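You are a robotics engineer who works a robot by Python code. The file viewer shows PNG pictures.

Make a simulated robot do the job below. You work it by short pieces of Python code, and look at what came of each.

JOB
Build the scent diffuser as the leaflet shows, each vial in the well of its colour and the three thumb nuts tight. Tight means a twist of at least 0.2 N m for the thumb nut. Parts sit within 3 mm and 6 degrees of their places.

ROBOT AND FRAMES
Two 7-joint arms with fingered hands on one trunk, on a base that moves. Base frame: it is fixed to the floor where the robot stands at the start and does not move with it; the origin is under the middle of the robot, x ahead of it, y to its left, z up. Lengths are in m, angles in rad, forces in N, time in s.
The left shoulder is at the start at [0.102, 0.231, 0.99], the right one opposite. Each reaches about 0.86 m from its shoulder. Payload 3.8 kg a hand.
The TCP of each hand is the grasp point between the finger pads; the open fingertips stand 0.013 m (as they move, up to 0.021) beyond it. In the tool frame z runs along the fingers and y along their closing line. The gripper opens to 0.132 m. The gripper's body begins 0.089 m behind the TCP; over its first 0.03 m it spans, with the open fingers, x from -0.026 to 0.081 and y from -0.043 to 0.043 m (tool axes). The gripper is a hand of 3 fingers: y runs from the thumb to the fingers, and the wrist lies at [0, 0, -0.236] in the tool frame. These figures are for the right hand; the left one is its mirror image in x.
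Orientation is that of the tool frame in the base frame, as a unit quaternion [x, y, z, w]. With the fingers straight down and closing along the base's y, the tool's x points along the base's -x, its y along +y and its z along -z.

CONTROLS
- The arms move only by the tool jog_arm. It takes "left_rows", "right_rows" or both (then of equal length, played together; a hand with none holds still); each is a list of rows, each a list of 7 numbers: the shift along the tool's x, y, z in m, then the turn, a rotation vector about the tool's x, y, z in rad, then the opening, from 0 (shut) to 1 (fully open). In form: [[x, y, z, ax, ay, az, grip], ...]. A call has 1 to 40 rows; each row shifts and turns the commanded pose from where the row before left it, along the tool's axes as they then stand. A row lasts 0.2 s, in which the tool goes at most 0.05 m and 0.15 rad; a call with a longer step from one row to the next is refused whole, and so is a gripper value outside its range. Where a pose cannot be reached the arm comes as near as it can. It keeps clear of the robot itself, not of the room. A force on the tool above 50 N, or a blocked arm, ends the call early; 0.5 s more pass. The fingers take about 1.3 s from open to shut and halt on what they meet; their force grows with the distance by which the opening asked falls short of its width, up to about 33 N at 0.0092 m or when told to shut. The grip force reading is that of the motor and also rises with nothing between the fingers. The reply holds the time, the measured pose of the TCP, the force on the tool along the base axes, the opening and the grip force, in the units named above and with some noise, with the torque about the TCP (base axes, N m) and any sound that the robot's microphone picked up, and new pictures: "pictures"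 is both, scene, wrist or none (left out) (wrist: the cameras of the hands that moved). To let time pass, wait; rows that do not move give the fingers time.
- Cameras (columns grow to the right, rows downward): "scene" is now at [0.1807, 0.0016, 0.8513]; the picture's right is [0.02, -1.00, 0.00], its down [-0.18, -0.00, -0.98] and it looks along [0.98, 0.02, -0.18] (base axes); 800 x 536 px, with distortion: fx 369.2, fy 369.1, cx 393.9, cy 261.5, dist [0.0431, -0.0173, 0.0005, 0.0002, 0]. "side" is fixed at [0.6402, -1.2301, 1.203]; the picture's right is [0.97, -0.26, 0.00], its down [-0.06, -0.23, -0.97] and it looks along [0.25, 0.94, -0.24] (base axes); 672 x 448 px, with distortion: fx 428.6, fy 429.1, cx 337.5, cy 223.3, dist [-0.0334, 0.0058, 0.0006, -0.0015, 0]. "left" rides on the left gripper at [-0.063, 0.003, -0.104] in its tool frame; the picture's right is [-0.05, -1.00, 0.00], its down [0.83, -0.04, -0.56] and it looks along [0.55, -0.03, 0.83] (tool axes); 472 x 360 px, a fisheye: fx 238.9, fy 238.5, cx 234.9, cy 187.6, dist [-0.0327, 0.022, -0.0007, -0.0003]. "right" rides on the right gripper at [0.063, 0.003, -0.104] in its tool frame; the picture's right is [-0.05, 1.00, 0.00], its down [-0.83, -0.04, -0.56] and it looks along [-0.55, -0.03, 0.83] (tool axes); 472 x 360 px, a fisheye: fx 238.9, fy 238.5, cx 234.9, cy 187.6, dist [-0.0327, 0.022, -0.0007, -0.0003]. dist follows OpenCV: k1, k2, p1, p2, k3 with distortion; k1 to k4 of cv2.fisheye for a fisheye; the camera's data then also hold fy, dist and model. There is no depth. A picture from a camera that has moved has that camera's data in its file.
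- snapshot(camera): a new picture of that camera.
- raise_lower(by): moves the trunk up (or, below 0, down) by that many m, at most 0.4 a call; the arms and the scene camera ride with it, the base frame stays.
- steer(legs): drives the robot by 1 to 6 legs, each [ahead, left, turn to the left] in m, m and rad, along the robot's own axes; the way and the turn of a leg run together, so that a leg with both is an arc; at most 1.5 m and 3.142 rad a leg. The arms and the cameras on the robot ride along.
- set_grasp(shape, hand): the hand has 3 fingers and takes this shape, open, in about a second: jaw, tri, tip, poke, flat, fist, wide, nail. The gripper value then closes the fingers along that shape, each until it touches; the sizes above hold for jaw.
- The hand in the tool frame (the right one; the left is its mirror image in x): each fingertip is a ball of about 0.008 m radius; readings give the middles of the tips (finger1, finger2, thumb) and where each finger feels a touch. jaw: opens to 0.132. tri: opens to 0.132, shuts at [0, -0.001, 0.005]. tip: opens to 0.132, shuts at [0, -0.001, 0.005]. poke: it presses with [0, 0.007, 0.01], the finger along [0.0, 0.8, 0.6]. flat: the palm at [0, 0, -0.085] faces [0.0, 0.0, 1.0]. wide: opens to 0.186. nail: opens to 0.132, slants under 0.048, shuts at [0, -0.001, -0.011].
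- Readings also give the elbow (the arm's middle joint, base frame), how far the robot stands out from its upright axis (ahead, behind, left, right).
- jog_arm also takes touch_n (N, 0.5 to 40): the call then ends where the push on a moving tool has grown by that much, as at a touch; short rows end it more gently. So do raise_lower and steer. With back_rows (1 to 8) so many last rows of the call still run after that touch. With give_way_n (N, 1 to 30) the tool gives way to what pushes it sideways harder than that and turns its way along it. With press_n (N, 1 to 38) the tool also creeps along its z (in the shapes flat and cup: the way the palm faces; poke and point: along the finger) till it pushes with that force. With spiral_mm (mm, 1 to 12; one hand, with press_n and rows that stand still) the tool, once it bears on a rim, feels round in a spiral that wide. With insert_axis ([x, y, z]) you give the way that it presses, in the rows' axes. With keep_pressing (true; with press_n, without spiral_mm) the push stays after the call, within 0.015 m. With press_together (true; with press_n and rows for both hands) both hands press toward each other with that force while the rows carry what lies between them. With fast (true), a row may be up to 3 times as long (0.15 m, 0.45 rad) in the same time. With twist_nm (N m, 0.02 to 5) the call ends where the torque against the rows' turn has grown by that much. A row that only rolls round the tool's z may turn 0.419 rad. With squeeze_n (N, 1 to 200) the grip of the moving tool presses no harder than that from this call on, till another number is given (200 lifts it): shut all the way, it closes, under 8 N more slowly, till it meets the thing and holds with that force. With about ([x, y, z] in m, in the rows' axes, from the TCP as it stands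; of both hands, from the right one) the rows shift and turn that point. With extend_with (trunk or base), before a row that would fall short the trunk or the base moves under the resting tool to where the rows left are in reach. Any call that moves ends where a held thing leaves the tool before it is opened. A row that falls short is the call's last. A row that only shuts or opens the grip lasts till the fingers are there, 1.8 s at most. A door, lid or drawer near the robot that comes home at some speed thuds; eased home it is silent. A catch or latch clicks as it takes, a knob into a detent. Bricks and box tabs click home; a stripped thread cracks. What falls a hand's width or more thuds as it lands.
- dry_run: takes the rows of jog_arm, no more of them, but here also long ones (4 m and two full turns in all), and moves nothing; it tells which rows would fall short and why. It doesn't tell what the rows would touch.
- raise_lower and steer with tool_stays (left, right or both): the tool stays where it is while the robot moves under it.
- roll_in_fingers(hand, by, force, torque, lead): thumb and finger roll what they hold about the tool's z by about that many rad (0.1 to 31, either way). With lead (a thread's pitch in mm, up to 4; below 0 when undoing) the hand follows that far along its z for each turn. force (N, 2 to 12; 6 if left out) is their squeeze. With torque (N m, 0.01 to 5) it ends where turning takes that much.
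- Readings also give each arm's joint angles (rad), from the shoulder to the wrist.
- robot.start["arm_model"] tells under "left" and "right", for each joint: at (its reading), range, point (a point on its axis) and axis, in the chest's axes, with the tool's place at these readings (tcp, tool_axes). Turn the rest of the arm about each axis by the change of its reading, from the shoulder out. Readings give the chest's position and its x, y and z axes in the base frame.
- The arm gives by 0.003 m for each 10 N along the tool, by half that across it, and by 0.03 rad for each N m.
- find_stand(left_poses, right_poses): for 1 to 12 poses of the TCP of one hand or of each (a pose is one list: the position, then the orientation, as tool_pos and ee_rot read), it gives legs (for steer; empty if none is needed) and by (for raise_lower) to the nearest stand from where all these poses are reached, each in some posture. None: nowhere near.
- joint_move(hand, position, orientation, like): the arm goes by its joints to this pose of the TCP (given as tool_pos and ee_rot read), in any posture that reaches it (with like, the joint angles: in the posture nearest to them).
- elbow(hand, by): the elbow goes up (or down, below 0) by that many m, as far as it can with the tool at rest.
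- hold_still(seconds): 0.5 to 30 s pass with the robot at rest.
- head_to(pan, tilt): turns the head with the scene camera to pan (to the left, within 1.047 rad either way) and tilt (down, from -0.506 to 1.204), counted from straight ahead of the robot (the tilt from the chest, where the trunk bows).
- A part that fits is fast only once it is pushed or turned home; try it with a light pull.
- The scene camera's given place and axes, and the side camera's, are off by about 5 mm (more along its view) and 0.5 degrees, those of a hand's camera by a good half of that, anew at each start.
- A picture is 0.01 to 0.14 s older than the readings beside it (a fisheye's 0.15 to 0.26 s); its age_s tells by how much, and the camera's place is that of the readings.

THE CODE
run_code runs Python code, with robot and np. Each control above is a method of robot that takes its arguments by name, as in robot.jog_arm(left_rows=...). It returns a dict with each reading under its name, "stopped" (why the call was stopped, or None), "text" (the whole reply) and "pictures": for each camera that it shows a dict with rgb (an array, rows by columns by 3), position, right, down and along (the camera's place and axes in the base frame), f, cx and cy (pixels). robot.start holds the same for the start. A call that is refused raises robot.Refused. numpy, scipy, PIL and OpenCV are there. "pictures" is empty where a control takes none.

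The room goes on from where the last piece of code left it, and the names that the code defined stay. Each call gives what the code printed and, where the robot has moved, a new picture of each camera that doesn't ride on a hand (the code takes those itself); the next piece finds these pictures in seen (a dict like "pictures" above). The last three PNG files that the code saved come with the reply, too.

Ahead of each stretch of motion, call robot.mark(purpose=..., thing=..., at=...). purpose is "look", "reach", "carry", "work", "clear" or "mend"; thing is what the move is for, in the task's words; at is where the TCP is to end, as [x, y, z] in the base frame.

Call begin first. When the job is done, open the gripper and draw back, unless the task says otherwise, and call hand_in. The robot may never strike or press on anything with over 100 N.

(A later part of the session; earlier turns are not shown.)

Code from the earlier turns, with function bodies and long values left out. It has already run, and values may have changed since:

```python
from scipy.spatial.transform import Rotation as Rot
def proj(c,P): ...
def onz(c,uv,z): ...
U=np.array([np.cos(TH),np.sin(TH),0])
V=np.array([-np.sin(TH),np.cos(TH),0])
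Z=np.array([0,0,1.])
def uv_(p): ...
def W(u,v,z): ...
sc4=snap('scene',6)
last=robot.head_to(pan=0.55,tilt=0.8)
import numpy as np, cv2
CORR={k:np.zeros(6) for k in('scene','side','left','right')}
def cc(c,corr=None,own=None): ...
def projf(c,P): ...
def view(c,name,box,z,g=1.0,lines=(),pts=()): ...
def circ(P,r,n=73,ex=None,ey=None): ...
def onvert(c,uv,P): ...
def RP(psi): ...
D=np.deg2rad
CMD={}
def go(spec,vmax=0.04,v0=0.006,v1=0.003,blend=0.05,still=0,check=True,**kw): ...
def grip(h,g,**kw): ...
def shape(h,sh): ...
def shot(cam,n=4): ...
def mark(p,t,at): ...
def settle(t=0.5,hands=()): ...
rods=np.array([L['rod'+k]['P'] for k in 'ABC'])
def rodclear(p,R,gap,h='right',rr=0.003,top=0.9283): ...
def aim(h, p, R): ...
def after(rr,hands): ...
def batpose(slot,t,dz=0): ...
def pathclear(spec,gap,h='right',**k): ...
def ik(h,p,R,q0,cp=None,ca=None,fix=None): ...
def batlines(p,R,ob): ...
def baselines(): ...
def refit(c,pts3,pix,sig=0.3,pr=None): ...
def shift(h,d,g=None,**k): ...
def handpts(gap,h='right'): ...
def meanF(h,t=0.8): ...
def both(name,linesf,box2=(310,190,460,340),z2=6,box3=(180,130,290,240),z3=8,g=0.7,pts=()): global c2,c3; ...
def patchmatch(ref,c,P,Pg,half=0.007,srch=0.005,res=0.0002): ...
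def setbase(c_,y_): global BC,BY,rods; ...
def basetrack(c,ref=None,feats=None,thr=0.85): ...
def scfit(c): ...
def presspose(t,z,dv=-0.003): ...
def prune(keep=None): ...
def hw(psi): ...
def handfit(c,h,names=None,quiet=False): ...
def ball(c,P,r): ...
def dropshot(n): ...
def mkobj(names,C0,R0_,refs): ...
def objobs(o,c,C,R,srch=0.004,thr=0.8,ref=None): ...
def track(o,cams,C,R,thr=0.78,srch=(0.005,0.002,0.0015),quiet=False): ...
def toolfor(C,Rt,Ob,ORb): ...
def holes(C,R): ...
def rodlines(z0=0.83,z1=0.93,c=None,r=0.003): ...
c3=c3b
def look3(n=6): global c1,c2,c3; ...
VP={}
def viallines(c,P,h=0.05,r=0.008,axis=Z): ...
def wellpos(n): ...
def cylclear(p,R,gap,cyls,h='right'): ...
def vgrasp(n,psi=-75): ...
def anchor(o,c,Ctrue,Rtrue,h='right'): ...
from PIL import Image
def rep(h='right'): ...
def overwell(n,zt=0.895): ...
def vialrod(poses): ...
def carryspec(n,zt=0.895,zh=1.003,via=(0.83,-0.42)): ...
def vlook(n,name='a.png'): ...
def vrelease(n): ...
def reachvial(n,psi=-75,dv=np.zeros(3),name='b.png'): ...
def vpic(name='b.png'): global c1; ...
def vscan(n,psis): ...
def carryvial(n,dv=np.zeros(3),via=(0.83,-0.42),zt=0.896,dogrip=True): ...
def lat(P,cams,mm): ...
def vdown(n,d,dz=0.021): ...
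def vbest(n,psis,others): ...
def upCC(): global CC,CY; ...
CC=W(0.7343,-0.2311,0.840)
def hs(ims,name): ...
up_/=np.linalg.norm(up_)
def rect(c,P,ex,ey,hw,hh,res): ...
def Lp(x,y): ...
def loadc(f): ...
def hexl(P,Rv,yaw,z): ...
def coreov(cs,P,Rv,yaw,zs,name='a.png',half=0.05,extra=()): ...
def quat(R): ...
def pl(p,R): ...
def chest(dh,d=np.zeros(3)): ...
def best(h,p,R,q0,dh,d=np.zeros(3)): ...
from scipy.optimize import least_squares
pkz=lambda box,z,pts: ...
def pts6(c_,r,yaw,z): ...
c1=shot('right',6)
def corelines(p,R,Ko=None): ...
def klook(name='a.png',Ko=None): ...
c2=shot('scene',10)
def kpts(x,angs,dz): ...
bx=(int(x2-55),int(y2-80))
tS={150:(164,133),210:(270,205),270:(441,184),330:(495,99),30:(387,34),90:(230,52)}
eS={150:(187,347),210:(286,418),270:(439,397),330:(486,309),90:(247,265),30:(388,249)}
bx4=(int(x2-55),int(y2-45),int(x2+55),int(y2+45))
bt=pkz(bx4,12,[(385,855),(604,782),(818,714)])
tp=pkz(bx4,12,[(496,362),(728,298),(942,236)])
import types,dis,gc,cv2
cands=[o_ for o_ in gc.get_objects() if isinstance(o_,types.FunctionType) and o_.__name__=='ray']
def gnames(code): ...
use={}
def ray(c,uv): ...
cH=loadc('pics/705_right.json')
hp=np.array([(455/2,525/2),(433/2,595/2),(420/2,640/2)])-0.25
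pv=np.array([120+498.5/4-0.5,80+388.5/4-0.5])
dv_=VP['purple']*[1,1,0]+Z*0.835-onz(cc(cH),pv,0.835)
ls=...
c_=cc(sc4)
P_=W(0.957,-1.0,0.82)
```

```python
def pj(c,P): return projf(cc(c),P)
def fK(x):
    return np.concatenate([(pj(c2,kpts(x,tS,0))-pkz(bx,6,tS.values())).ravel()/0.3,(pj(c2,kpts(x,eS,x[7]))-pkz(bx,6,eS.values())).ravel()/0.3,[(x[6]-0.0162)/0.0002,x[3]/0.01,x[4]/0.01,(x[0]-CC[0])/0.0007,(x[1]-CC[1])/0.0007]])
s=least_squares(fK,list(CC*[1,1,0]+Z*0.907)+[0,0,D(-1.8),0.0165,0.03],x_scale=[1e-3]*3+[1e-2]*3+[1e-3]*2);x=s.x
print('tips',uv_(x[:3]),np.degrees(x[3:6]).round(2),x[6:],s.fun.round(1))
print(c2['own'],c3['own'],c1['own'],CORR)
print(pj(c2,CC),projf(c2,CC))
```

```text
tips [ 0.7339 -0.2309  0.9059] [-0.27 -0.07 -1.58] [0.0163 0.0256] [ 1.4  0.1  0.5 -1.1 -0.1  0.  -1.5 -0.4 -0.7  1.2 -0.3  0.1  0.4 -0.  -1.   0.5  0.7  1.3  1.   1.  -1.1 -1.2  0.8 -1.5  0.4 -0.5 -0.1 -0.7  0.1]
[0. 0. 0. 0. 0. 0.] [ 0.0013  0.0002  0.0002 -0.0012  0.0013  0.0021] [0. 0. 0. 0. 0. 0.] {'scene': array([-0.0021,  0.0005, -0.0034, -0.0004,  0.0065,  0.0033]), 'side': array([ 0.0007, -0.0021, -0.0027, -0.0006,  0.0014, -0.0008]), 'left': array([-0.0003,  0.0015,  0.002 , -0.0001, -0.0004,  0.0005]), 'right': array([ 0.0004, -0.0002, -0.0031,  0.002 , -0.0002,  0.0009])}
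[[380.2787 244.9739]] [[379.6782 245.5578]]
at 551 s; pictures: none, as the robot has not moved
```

```python
SP=[W(0.9543,-0.956,0.855),W(0.9543,-1.000,0.855),W(0.9548,-1.0437,0.855)]
p,R=CMD['right'];Rs=RP(D(-60))
Rm=R@Rot.from_rotvec(Rot.from_matrix(R.T@Rs).as_rotvec()*0.3).as_matrix()
ps=SP[0]*[1,1,0]+Z*0.93+U*0.001
spec={'right':[(p+Z*0.02,R,0.38),(p*[1,1,0]+Z*0.985,R,0.38),(W(0.83,-0.42,0.985),Rm,0.5),(ps,Rs,0.6)]}
k=dict(blend=[0.002,0.025,0.08],v0=0.004,v1=0.003)
print(pathclear(spec,0.05,**k)[:2])
mark('reach','spacer sleeve',SP[0]-Z*0.008)
go(spec,**k)
shape('right','tri');rep()
c1=shot('right');c2=shot('scene',8);scK=c2
Image.fromarray(np.asarray(c1['rgb']).astype(np.uint8)).resize((944,720)).save('b.png')
view(c2,'a.png',(290,130,480,320),5,0.85)
```

```text
(26, np.float64(9.2))
right uv [ 0.9551 -0.9563  0.9306] err mm [-0.2 -0.3  0.6] mrad [ 0. -3. -0.] gap 0.0782 gf 0.1 F [-0.6 -0.3 -0.6] T [-0.01  0.02  0.  ] q [1.311, 1.911, -1.497, 1.564, 1.909, -1.203, -0.354]
right uv [ 0.9554 -0.9561  0.931 ] err mm [ 0.1 -0.1  1. ] mrad [ 0. -6. -0.] gap 0.1315 gf 0.1 F [ 0.3 -0.3  0. ] T [ 0.02 -0.02  0.03] q [1.311, 1.913, -1.497, 1.566, 1.908, -1.203, -0.354]
[[0.0118, 0.073, 0.0054], [-0.0117, 0.073, 0.0047], [-0.0005, -0.0749, 0.0045]]
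clock: 557.9
right_tool_pos: [1.2716, -0.4581, 0.931]
right_force: [0.4, -0.1, 0.0]
right_wrist_torque: [0.03, -0.01, 0.03]
right_finger_gap: 0.1315
right_finger_force: 0.1
right_shape: tri
right_fingertips: [[0.0118, 0.073, 0.0054], [-0.0117, 0.073, 0.0047], [-0.0005, -0.0749, 0.0045]]
at 561 s; pictures: scene, side, b.png, a.png
```

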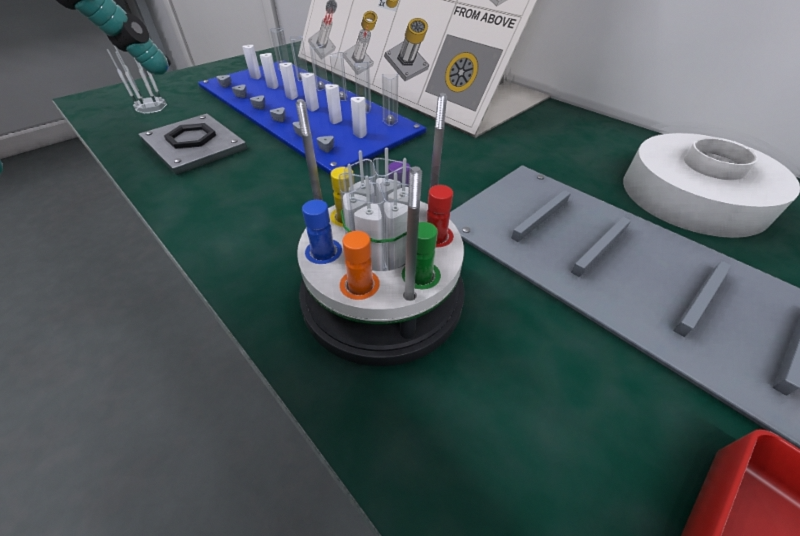

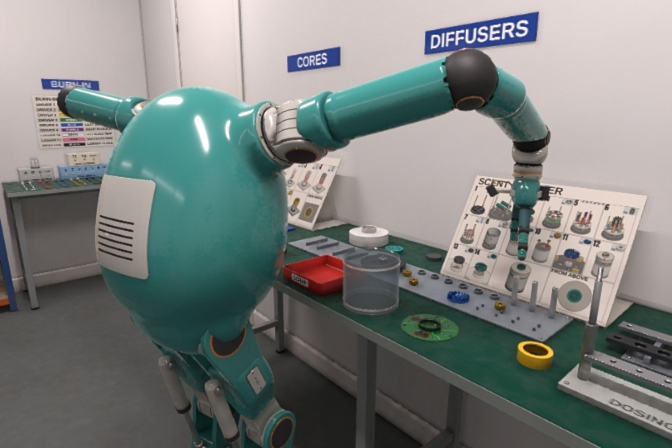

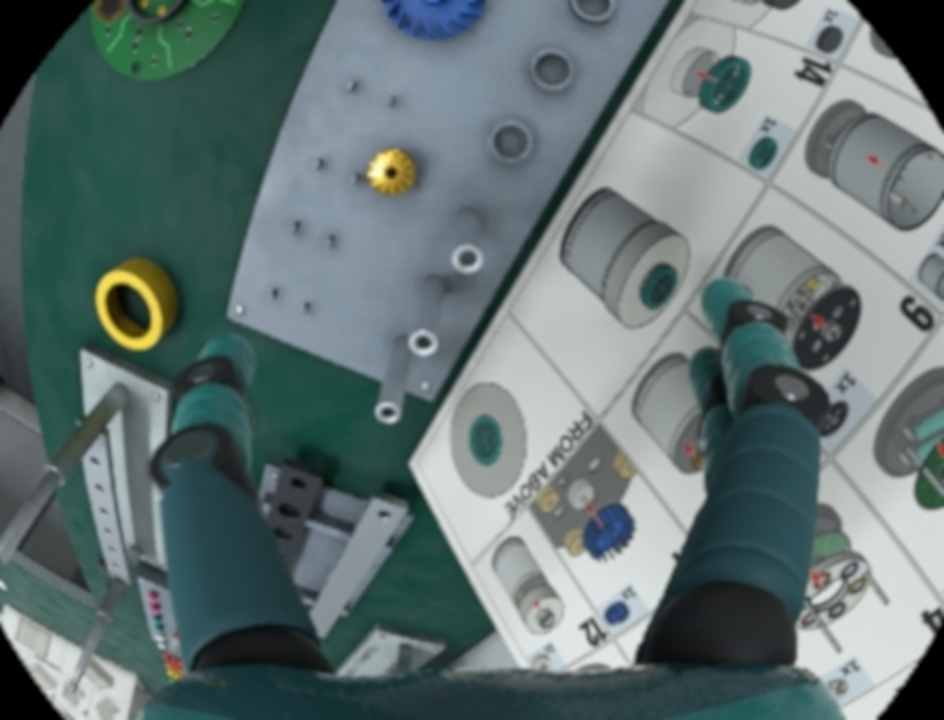

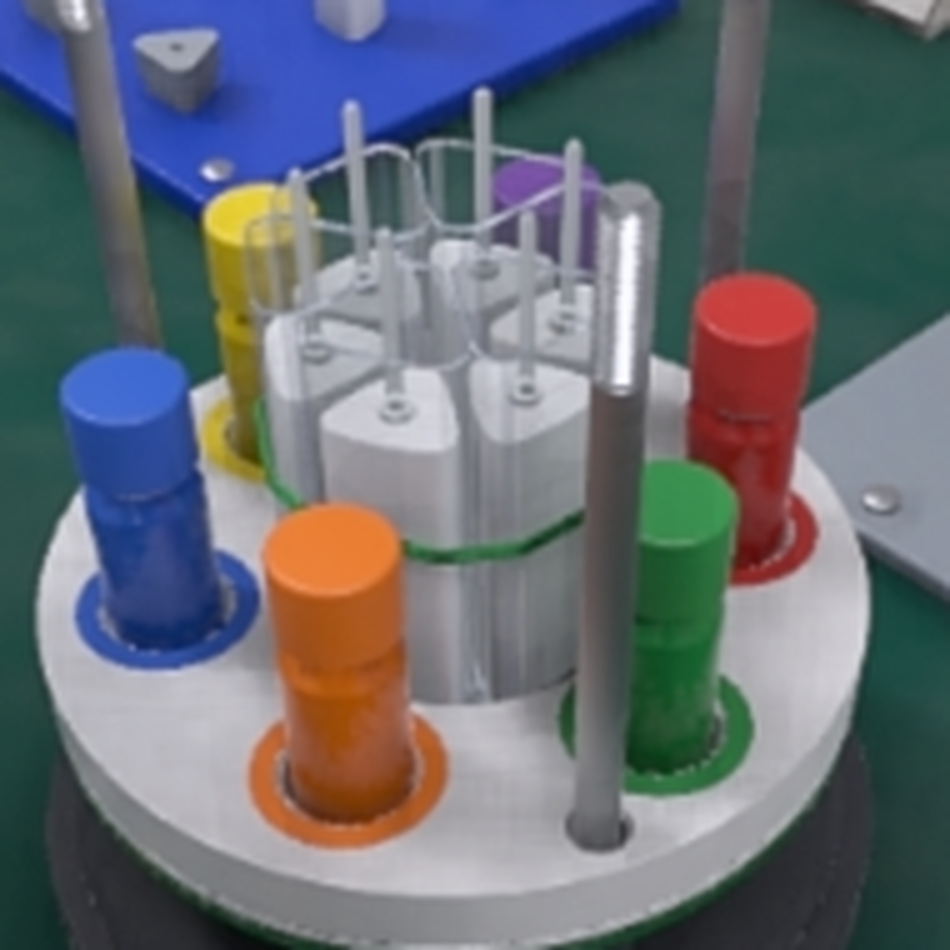

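```python
c1=shot('right',10);rtS=c1
cq=cc(c1)
Image.fromarray(rect(cq,Lp(800,760),-V,up_,0.21,0.1,0.00023)).save('a.png')
print(uv_(onz(cq,(233.5,128.7),0.855)),uv_(onz(cq,(211.5,170.8),0.855)),uv_(onz(cq,(193.7,205.7),0.855)))
```

```text
[ 0.9562 -0.9557  0.855 ] [ 0.9566 -0.9997  0.855 ] [ 0.9569 -1.0437  0.855 ]
at 567 s; pictures: a.png
```

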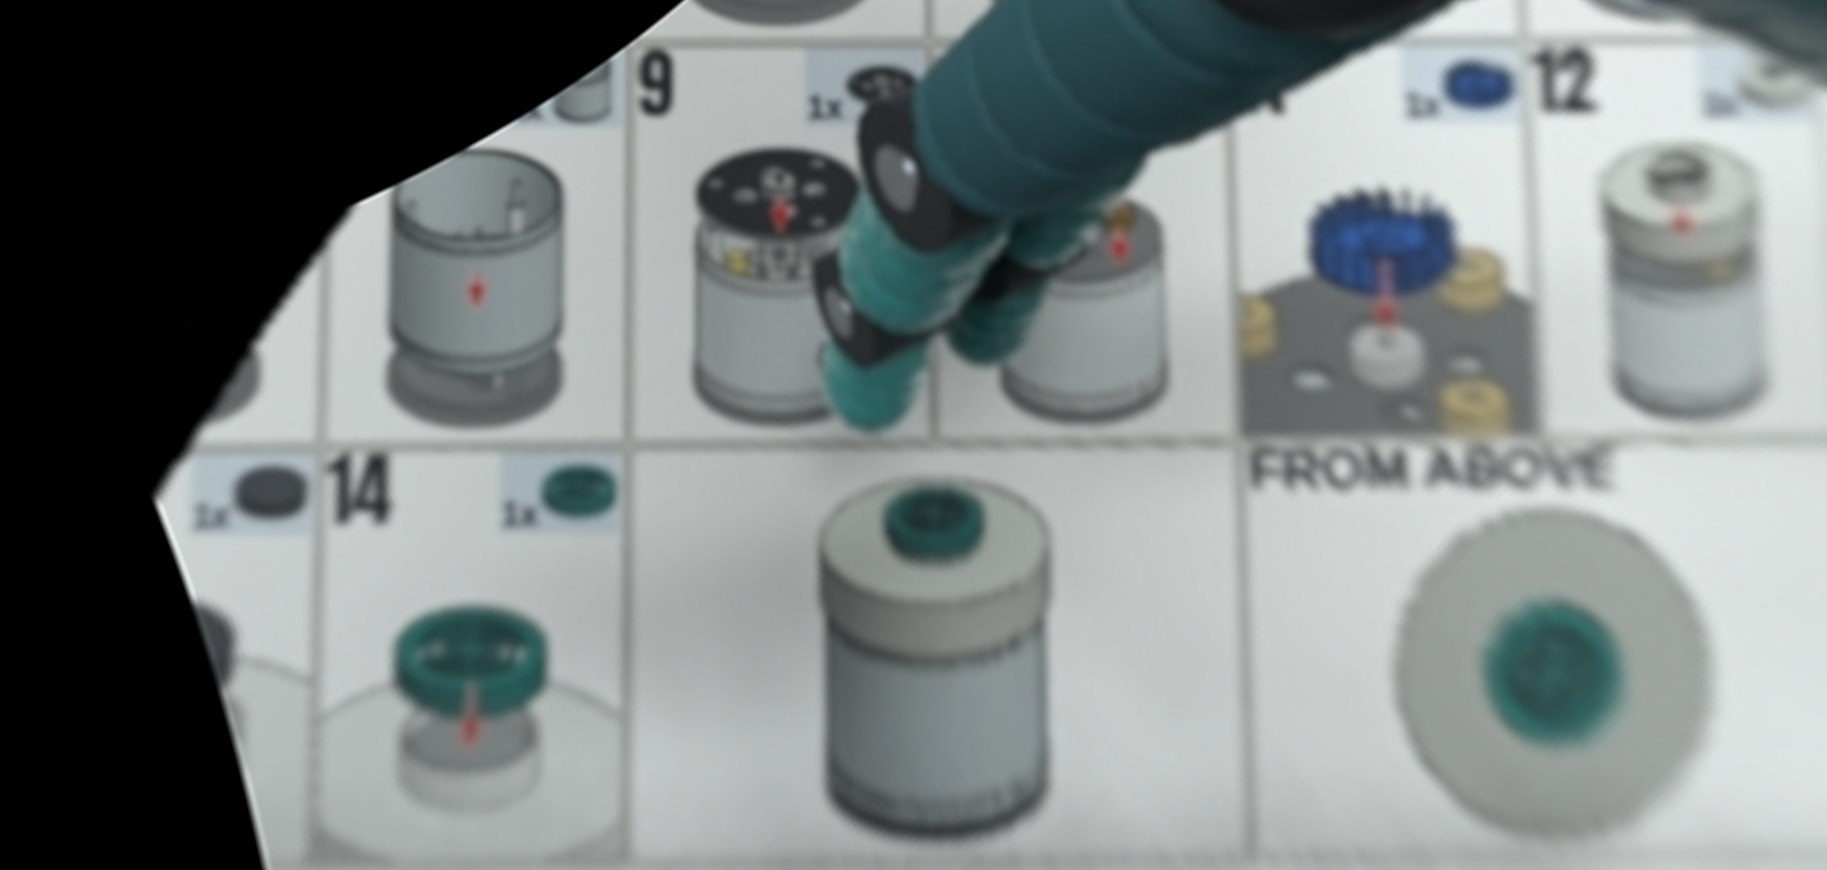

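```python
SY=0.002
def sgrasp(i,psi=-60): 
    R=RP(D(psi));return SP[i]*[1,1,0]+U*0.0018+V*0.0003+Z*0.8455-R[:,1]*SY,R
pg,Rg=sgrasp(0)
go({'right':[(pg+Z*0.03,Rg,0.22),(pg,Rg,0.2)]},vmax=0.018,v0=0.004,v1=0.002,blend=0.001,still=2)
rep()
def spic(name='b.png'):
    global c1
    c1=shot('right');p,R=CMD['right'];off=(c1['position']-(p+R@[0.063,0.003,-0.104]))
    view(c1,name,(180,120,300,240),6,0.85,lines=[circ(p+R@[0,SY,-0.0095]+off,0.006),circ(p+R@[0,SY,0.061]+off,0.006)])
spic()
```

```text
right uv [ 0.9552 -0.9586  0.8453] err mm [ 0.8 -1.9 -0.2] mrad [ 0. -6. -0.] gap 0.0303 gf 0.0 F [-0.   0.1  0.5] T [0.02 0.02 0.03] q [1.173, 1.799, -1.564, 1.517, 1.911, -0.988, -0.361]
clock: 573.2
right_tool_pos: [1.2725, -0.4605, 0.8453]
right_force: [-0.1, 0.1, 0.5]
right_mean force: [-0.1, -0.03, -0.38]
right_wrist_torque: [0.01, 0.03, 0.03]
right_finger_gap: 0.0303
right_finger_force: 0.0
right_shape: tri
right_fingertips: [[0.0122, 0.022, 0.0045], [-0.0122, 0.0223, 0.0059], [-0.0004, -0.0264, 0.0038]]
at 574 s; pictures: scene, side, b.png
```

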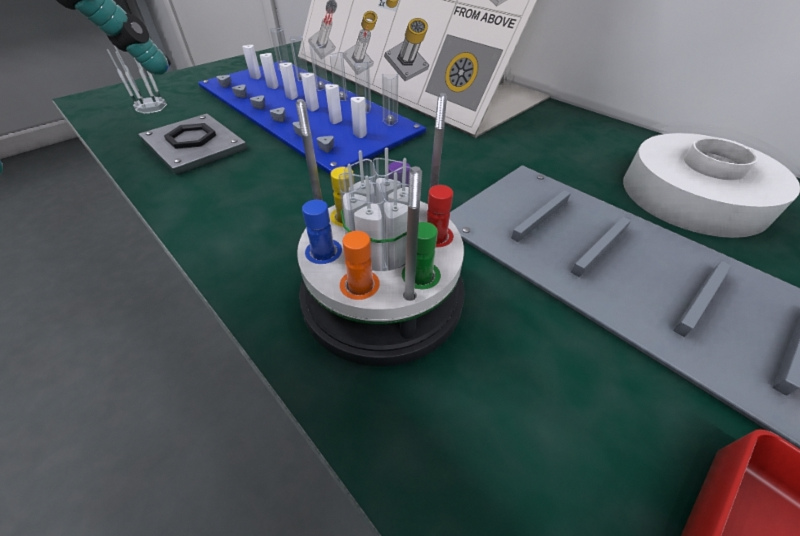

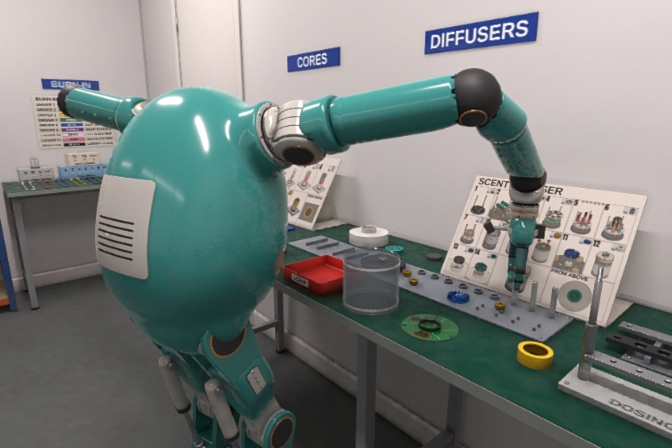

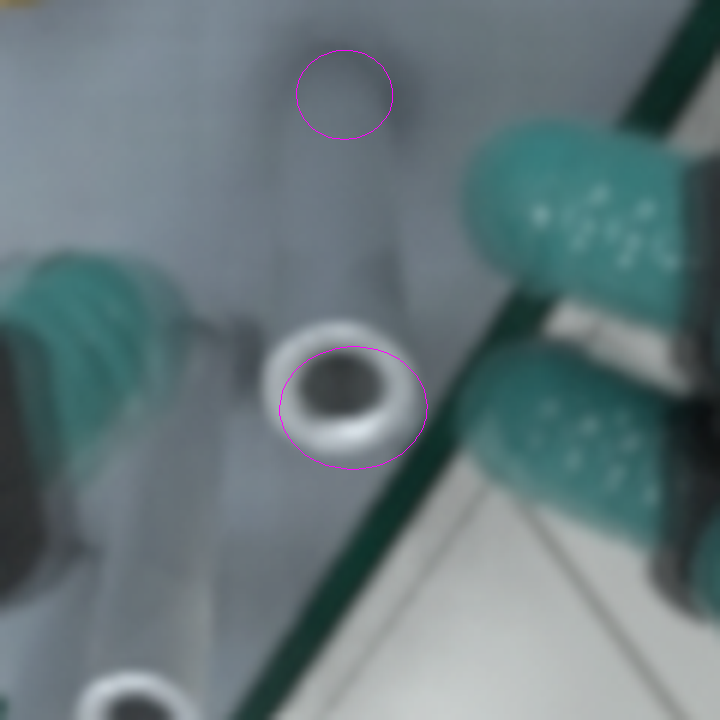

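```python
p,R=CMD['right']
shift('right',R@[0.0016,-0.0004,0],g=0.14,v0=0.002,v1=0.002)
grip('right',0,squeeze_n=8);settle(0.5,['right']);rep();spic()
```

```text
right uv [ 0.9532 -0.9578  0.8478] err mm [-0.  -2.3  2.3] mrad [ 0. -6. -0.] gap 0.0213 gf 3.2 F [ 0.2 -1.   0.4] T [-0.01  0.04 -0.02] q [1.173, 1.805, -1.564, 1.527, 1.908, -0.986, -0.354]
  * right_touch : [[0.0064, 0.0065, 0.0034], [-0.0061, 0.0071, 0.005], [-0.0021, -0.0015, 0.0041]]
right uv [ 0.9533 -0.9579  0.848 ] err mm [ 0.1 -2.4  2.5] mrad [ 0. -6. -0.] gap 0.0019 gf 8.1 F [ 1.   0.6 -0.4] T [ 0.02 -0.01  0.02] q [1.173, 1.805, -1.564, 1.527, 1.908, -0.986, -0.354]
  * right_touch : [[0.0063, 0.0057, 0.0032], [-0.0058, 0.0057, 0.0048], [-0.0018, -0.0019, 0.004]]
right uv [ 0.9533 -0.9581  0.8481] err mm [ 0.1 -2.6  2.6] mrad [ 0. -6. -0.] gap 0.0015 gf 7.6 F [-0.2  0.8  0.5] T [-0.01 -0.02 -0.02] q [1.173, 1.805, -1.564, 1.527, 1.908, -0.986, -0.354]
clock: 581.4
right_tool_pos: [1.2706, -0.4608, 0.8481]
right_force: [-0.5, 0.7, 0.5]
right_mean force: [-0.15, -0.07, 0.09]
right_wrist_torque: [0.0, -0.02, -0.02]
right_finger_gap: 0.0015
right_finger_force: 7.6
right_shape: tri
right_fingertips: [[0.0113, 0.0064, 0.0043], [-0.0114, 0.0068, 0.0059], [0.0001, -0.008, 0.003]]
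right_touch: [[0.0063, 0.0057, 0.0032], [-0.0058, 0.0057, 0.0048], [-0.0018, -0.0019, 0.004]]
at 582 s; pictures: scene, side, b.png
```

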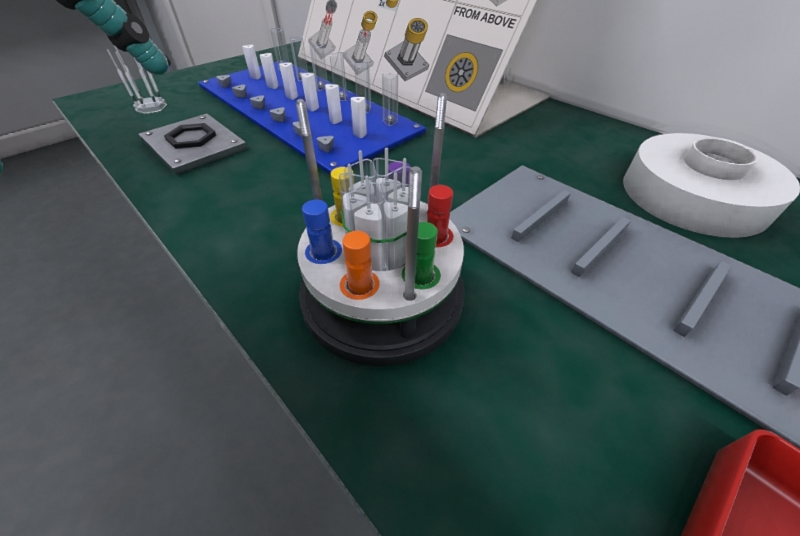

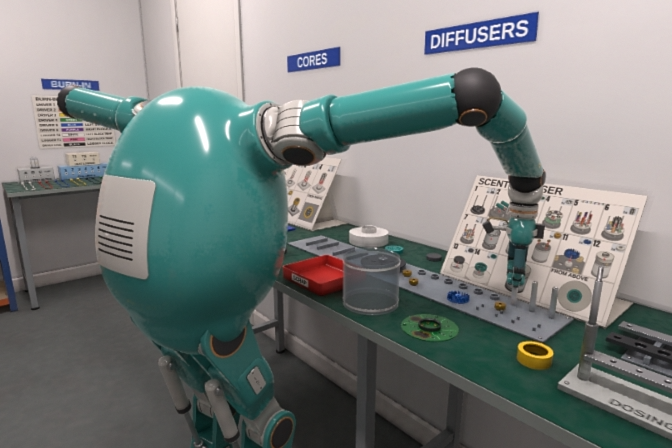

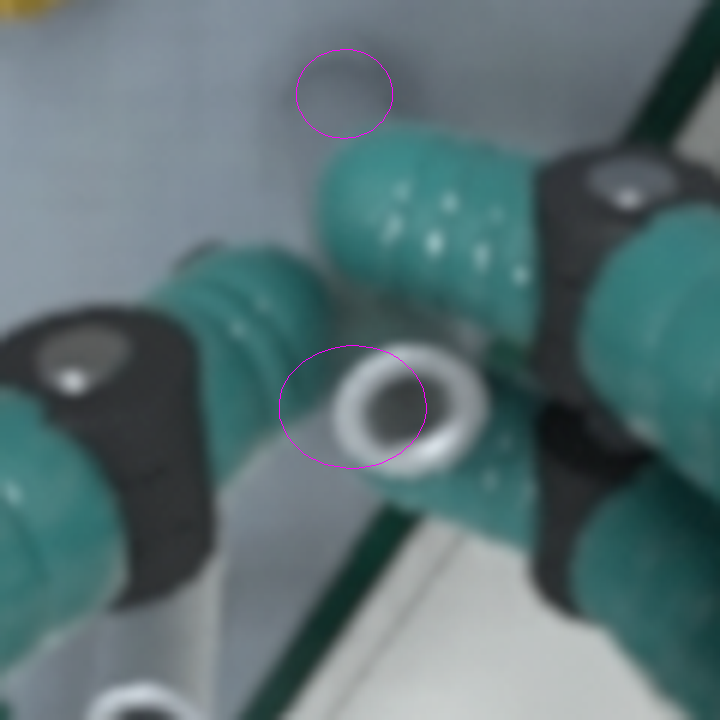

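```python
p,R=CMD['right'];SY=0.0055
p1=p+R@[0,-0.0042,0]
mark('carry','spacer sleeve',rods[1]*[1,1,0]+Z*0.902)
go({'right':[(p1,R,0),(p1+Z*0.05,R,0)]},vmax=0.012,v0=0.002,v1=0.004,blend=0.0005,still=2)
rep();spic()
cs=shot('side',6);p,R=CMD['right'];t_=p+R@[0,SY,-0.0095]
x2,y2=pj(cs,t_-Z*0.03).ravel()
view(cs,'a.png',(int(x2-40),int(y2-45),int(x2+40),int(y2+60)),8,0.9,lines=[circ(t_,0.006),circ(t_-Z*0.07,0.006)])
```

```text
* right_touch : [[0.0062, 0.0081, 0.0016], [-0.0061, 0.0069, 0.0018], [-0.0007, 0.001, 0.0032]]
right uv [ 0.9496 -0.9591  0.897 ] err mm [ 0.  -1.5  1.5] mrad [-1. -4. -0.] gap 0.0007 gf 8.0 F [ 0.8  0.3 -0.6] T [-0.01  0.04 -0.01] q [1.218, 1.892, -1.499, 1.574, 1.909, -1.105, -0.356]
clock: 584.5
right_tool_pos: [1.2677, -0.4633, 0.897]
right_force: [0.6, 0.6, -0.6]
right_mean force: [-0.48, -0.1, 0.2]
right_wrist_torque: [-0.03, 0.03, -0.01]
right_finger_gap: 0.0007
right_finger_force: 8.0
right_shape: tri
right_fingertips: [[0.0113, 0.0064, 0.0043], [-0.0124, 0.0028, 0.0042], [0.0005, -0.0056, 0.0024]]
right_touch: [[0.0062, 0.0081, 0.0016], [-0.0061, 0.0069, 0.0018], [-0.0007, 0.001, 0.0032]]
at 587 s; pictures: scene, side, b.png, a.png
```

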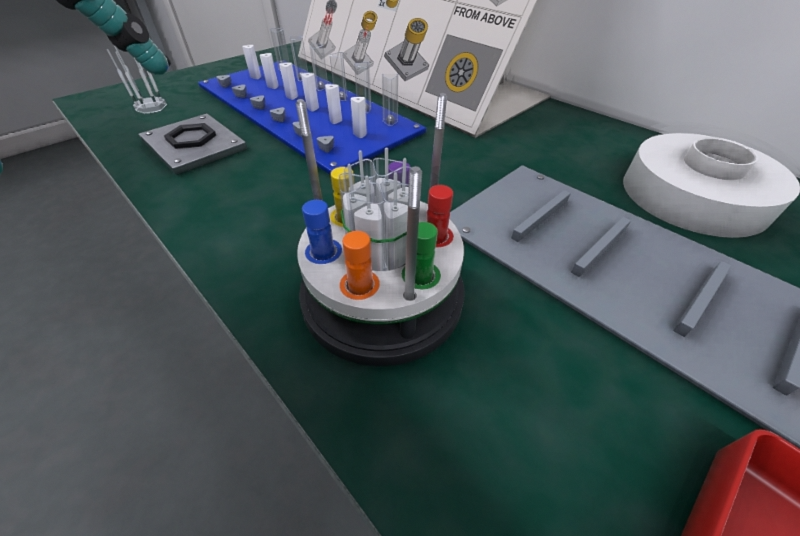

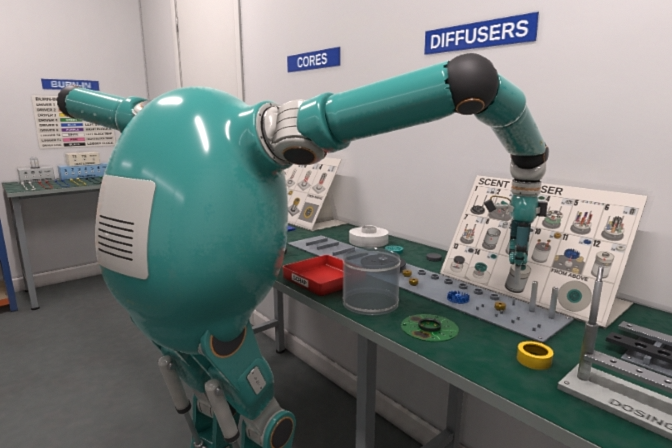

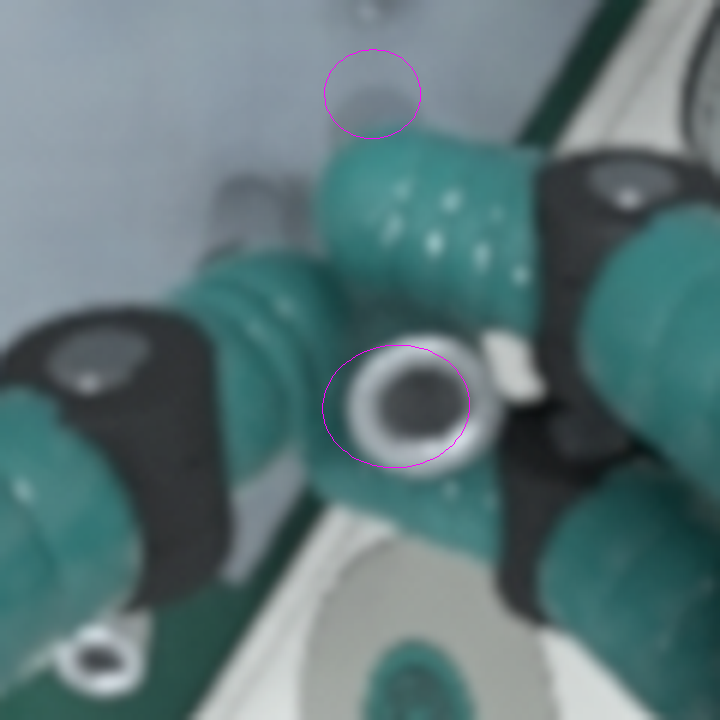

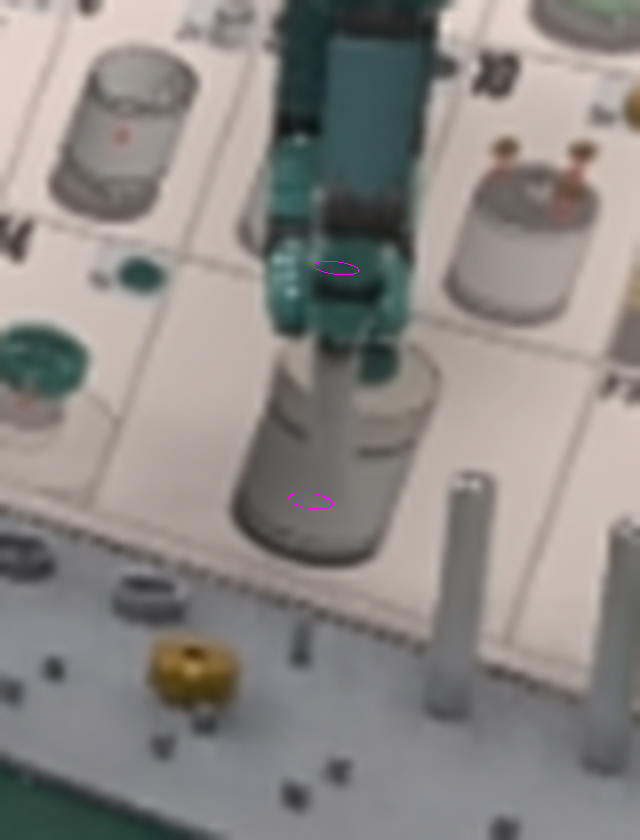

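```python
SY=0.0065
print([uv_(r_).round(4) for r_ in rods])
p,R=CMD['right'];Rb=RP(D(-10))
pb=rods[1]*[1,1,0]+Z*1.003-Rb@[-0.004,SY,0]
Rm=R@Rot.from_rotvec(Rot.from_matrix(R.T@Rb).as_rotvec()*0.75).as_matrix()
spec={'right':[(p*[1,1,0]+Z*0.96,R,0),(W(0.85,-0.42,1.012),Rm,0),(pb+Z*0.006,Rb,0),(pb,Rb,0)]}
k=dict(blend=[0.04,0.08,0.004],v0=0.003,v1=0.002,vmax=0.035)
go(spec,still=2,**k);rep()
def slook(i,name='a.png',ls=None,zc=0.955):
    look3();p,R=CMD['right'];t_=p+R@[0,SY,-0.0095];rd=rods[i]*[1,1,0]
    if ls is None: ls=[circ(rd+Z*z_,0.006) for z_ in (0.94,0.98)]+[circ(rd+Z*0.93,0.003),circ(rd+Z*0.905,0.003)]
    x2,y2=pj(c2,rd+Z*0.93).ravel();x3,y3=pj(c3,rd+Z*zc).ravel()
    global bx2,bx3
    bx2=(int(x2-35),max(0,int(y2-105)),int(x2+35),max(0,int(y2-105))+140);bx3=(int(x3-25),int(y3-45),int(x3+25),int(y3+53))
    hs([view(c2,None,bx2,7,0.9,lines=ls),view(c3,None,bx3,10,0.9,lines=ls),view(c1,None,(200,100,280,222),8,0.85)],name)
slook(1)
```

```text
[array([ 0.7184, -0.1814,  0.928 ]), array([ 0.7869, -0.2321,  0.928 ]), array([ 0.7158, -0.2791,  0.928 ])]
  * right_touch : [[0.0058, 0.0076, 0.0012], [-0.0055, 0.007, 0.0015], [0.0003, 0.0008, 0.0021]]
right uv [ 0.7824 -0.2378  1.0029] err mm [ 0.6 -0.1 -0.1] mrad [ 1. -4. -1.] gap 0.0003 gf 7.8 F [ 0.6 -0.6  0.1] T [ 0.01  0.02 -0.01] q [1.951, 0.29, -1.297, 1.463, 1.726, -1.564, 0.464]
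clock: 597.2
right_tool_pos: [0.8092, 0.1181, 1.0029]
right_force: [0.8, -0.3, 0.1]
right_mean force: [0.03, 0.07, -0.28]
right_wrist_torque: [0.0, 0.02, -0.01]
right_finger_gap: 0.0003
right_finger_force: 7.8
right_shape: tri
right_fingertips: [[0.0113, 0.0064, 0.0043], [-0.0118, 0.0026, 0.0034], [0.0005, -0.0056, 0.0024]]
right_touch: [[0.0058, 0.0076, 0.0012], [-0.0055, 0.007, 0.0015], [0.0003, 0.0008, 0.0021]]
at 600 s; pictures: scene, side, a.png
```

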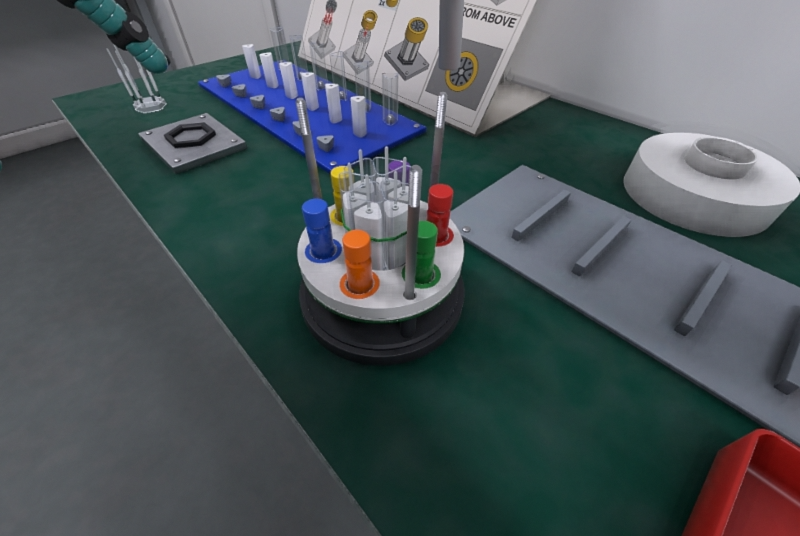

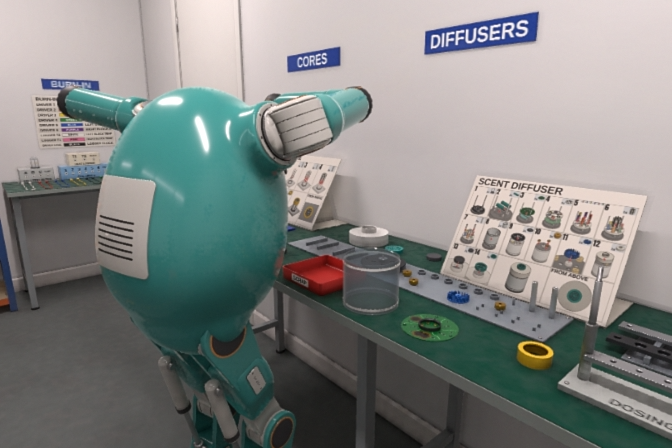

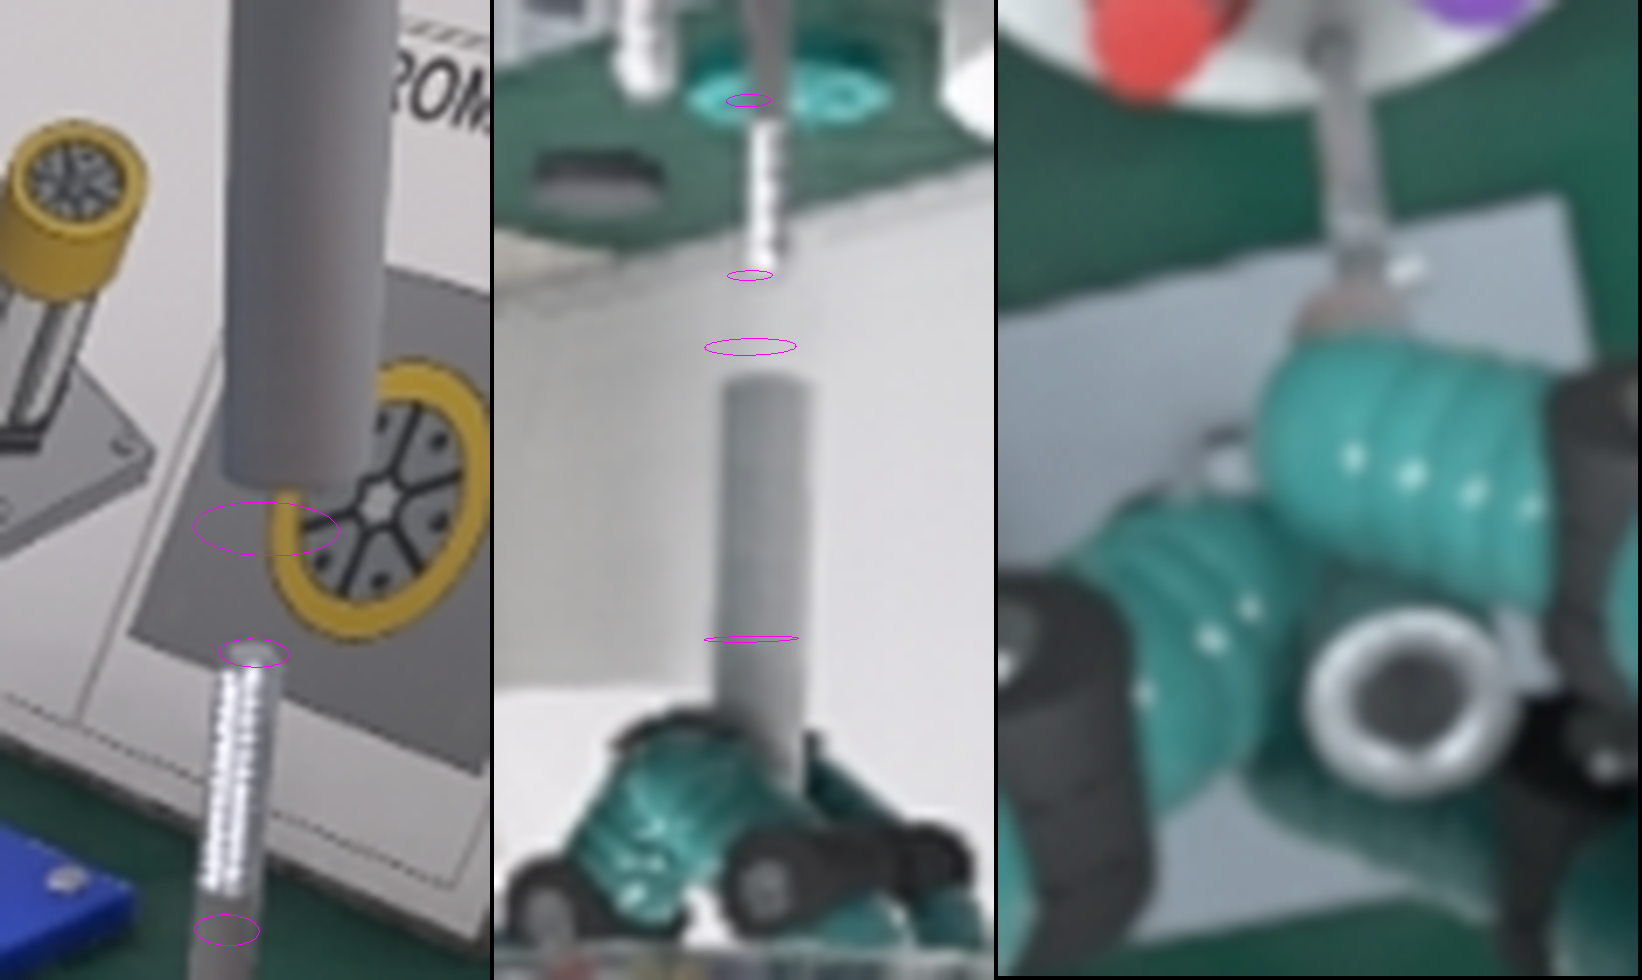

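```python
def salign(i,off_mm,tilt,zb,zto):
    rd=rods[i]*[1,1,0]
    d=lat(rd+Z*0.94,[c2,c3],off_mm);t=lat(rd+Z*0.94,[c2,c3],np.array(tilt)*1000)
    a=Z+t;a/=np.linalg.norm(a);rv=np.cross(a,Z);Q=Rot.from_rotvec(rv).as_matrix()
    p,R=CMD['right'];B=rd+d+Z*zb
    return rd+Z*zto+Q@(p-B),Q@R
p1,R1=salign(1,[1.75,-0.2],[-0.065,-0.022],0.9455,0.935)
print(uv_(p1),uv_(p1-CMD['right'][0]))
go({'right':[(p1,R1,0)]},vmax=0.004,v0=0.002,v1=0.002,still=2)
slook(1)
```

```text
dirs [[0.9, -0.43], [0.34, 0.94]] d mm [ 1.56 -0.78]
dirs [[0.9, -0.43], [0.34, 0.94]] d mm [-70.72   2.43]
[ 0.7843 -0.2382  0.9926] [ 0.0025 -0.0005 -0.0104]
  * right_touch : [[0.0055, 0.0076, 0.0023], [-0.0067, 0.0069, 0.0006], [0.0003, 0.001, 0.0022]]
right uv [ 0.7845 -0.2384  0.9934] err mm [ 0.2 -0.1  0.8] mrad [ 1. -4. -5.] gap 0.0003 gf 7.2 F [ 0.3 -0.5  0.1] T [-0.02  0.03  0.  ] q [1.902, 0.309, -1.281, 1.459, 1.735, -1.534, 0.431]
at 610 s; pictures: scene, side, a.png
```

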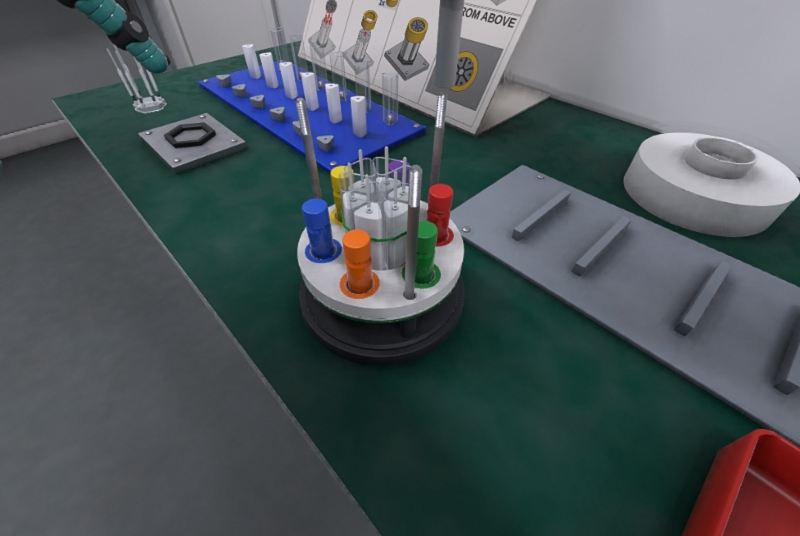

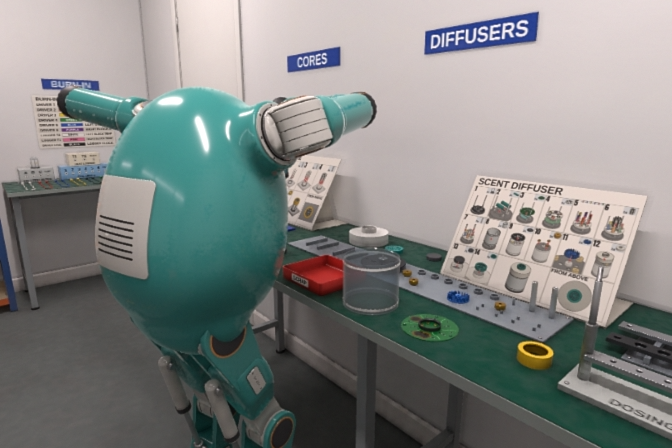

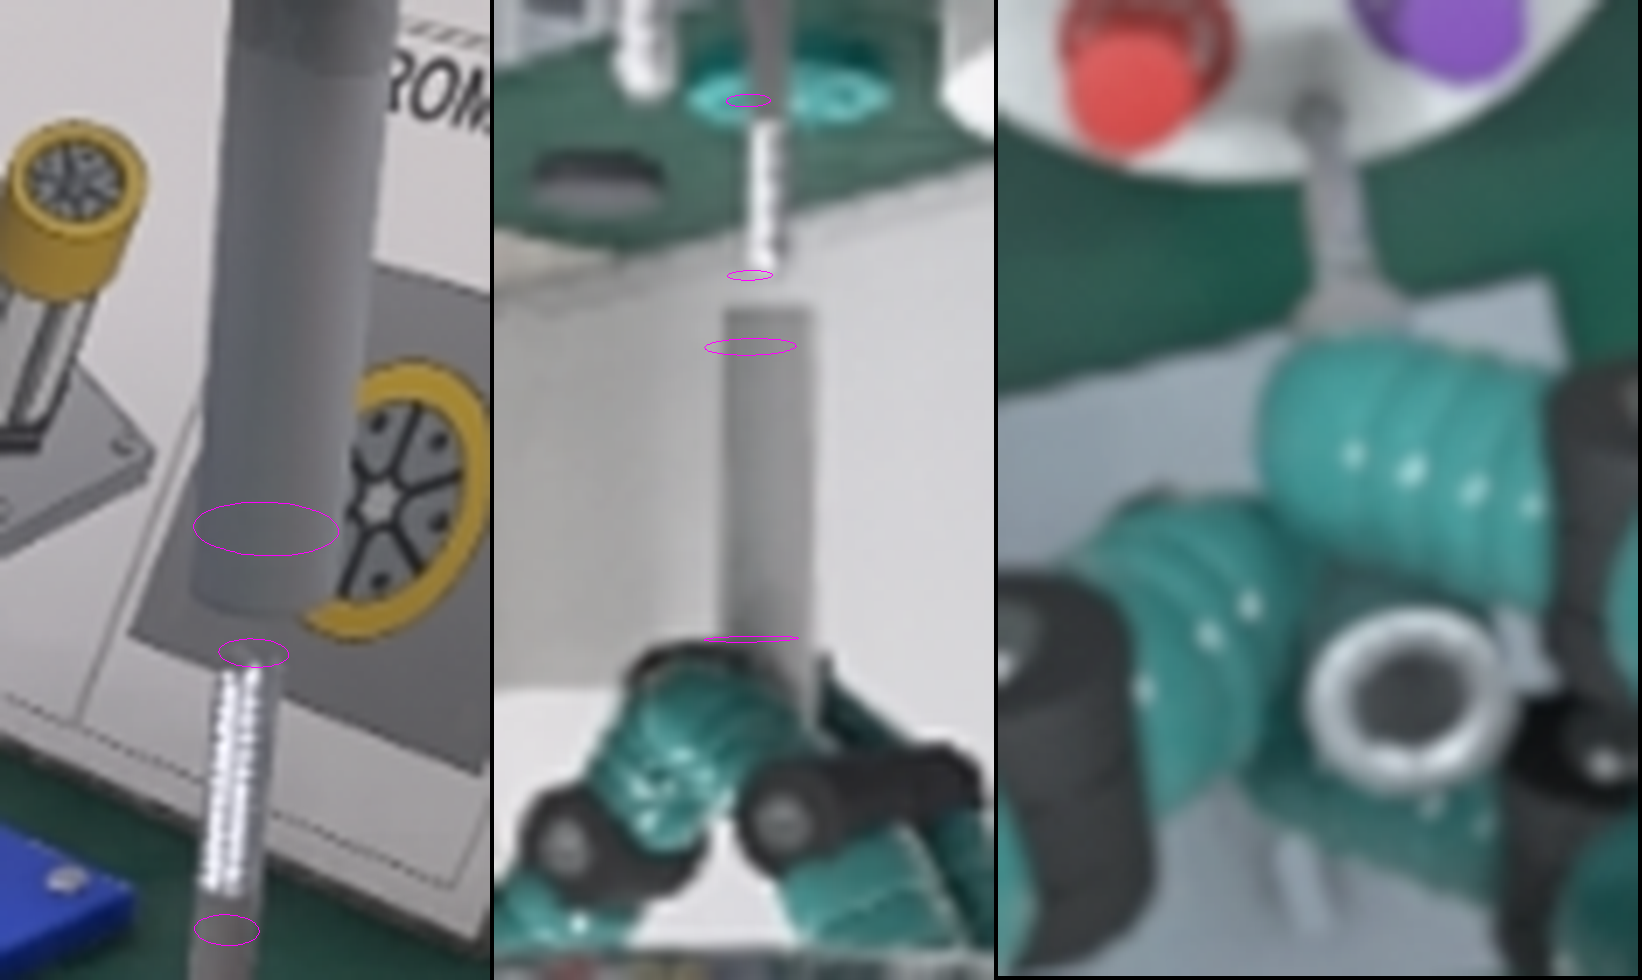

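```python
def sdown(i,off_mm,dz=0.0965):
    d=lat(rods[i]*[1,1,0]+Z*0.94,[c2,c3],off_mm);p,R=CMD['right']
    go({'right':[(p-d-Z*0.002,R,0),(p-d-Z*dz,R,0)]},vmax=0.005,v0=0.0007,v1=0.0015,blend=0.0005,touch_n=2.5)
    print(last['stopped']);rep()
    c=shot('scene');rd=rods[i]*[1,1,0];x2,y2=pj(c,rd+Z*0.885).ravel()
    view(c,'a.png',(int(x2-60),int(y2-90),int(x2+60),int(y2+85)),5,0.9,lines=[circ(rd+Z*z_,0.006) for z_ in (0.8405,0.9105)])
sdown(1,[0.1,0.3])
```

```text
dirs [[0.9, -0.43], [0.34, 0.94]] d mm [0.22 0.24]
STOPPED: stopped in row 18 (right hand): the force on the tool changed by as much as was asked; the commanded pose now lies on the row's line, as far along as the tool got
  * right_touch : [[0.0062, 0.0083, 0.0003], [-0.0064, 0.0081, 0.0005], [0.0, 0.0012, 0.0022]]
  * stopped in row 18 (right hand) : the force on the tool changed by as much as was asked; the commanded pose now lies on the row's line, as far along as the tool got
right uv [ 0.7844 -0.2398  0.9145] err mm [ 0.3 -1.5 18.4] mrad [-4. -7. -5.] gap 0.0004 gf 7.9 F [ 0.  -0.1  0.3] T [0.02 0.04 0.01] q [1.792, 0.271, -1.379, 1.464, 1.628, -1.426, 0.435]
stopped in row 18 (right hand): the force on the tool changed by as much as was asked; the commanded pose now lies on the row's line, as far along as the tool got
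clock: 618.1
right_tool_pos: [0.8118, 0.1171, 0.9145]
right_force: [0.1, -0.1, 0.3]
right_wrist_torque: [0.0, 0.04, 0.01]
right_finger_gap: 0.0004
right_finger_force: 7.9
right_shape: tri
right_fingertips: [[0.0113, 0.0064, 0.0043], [-0.0118, 0.0026, 0.0034], [0.0007, -0.0049, 0.0018]]
right_touch: [[0.0062, 0.0083, 0.0003], [-0.0064, 0.0081, 0.0005], [0.0, 0.0012, 0.0022]]
stopped in row 18 (right hand): the force on the tool changed by as much as was asked; the commanded pose now lies on the row's line, as far along as the tool got
at 619 s; pictures: scene, side, a.png
```

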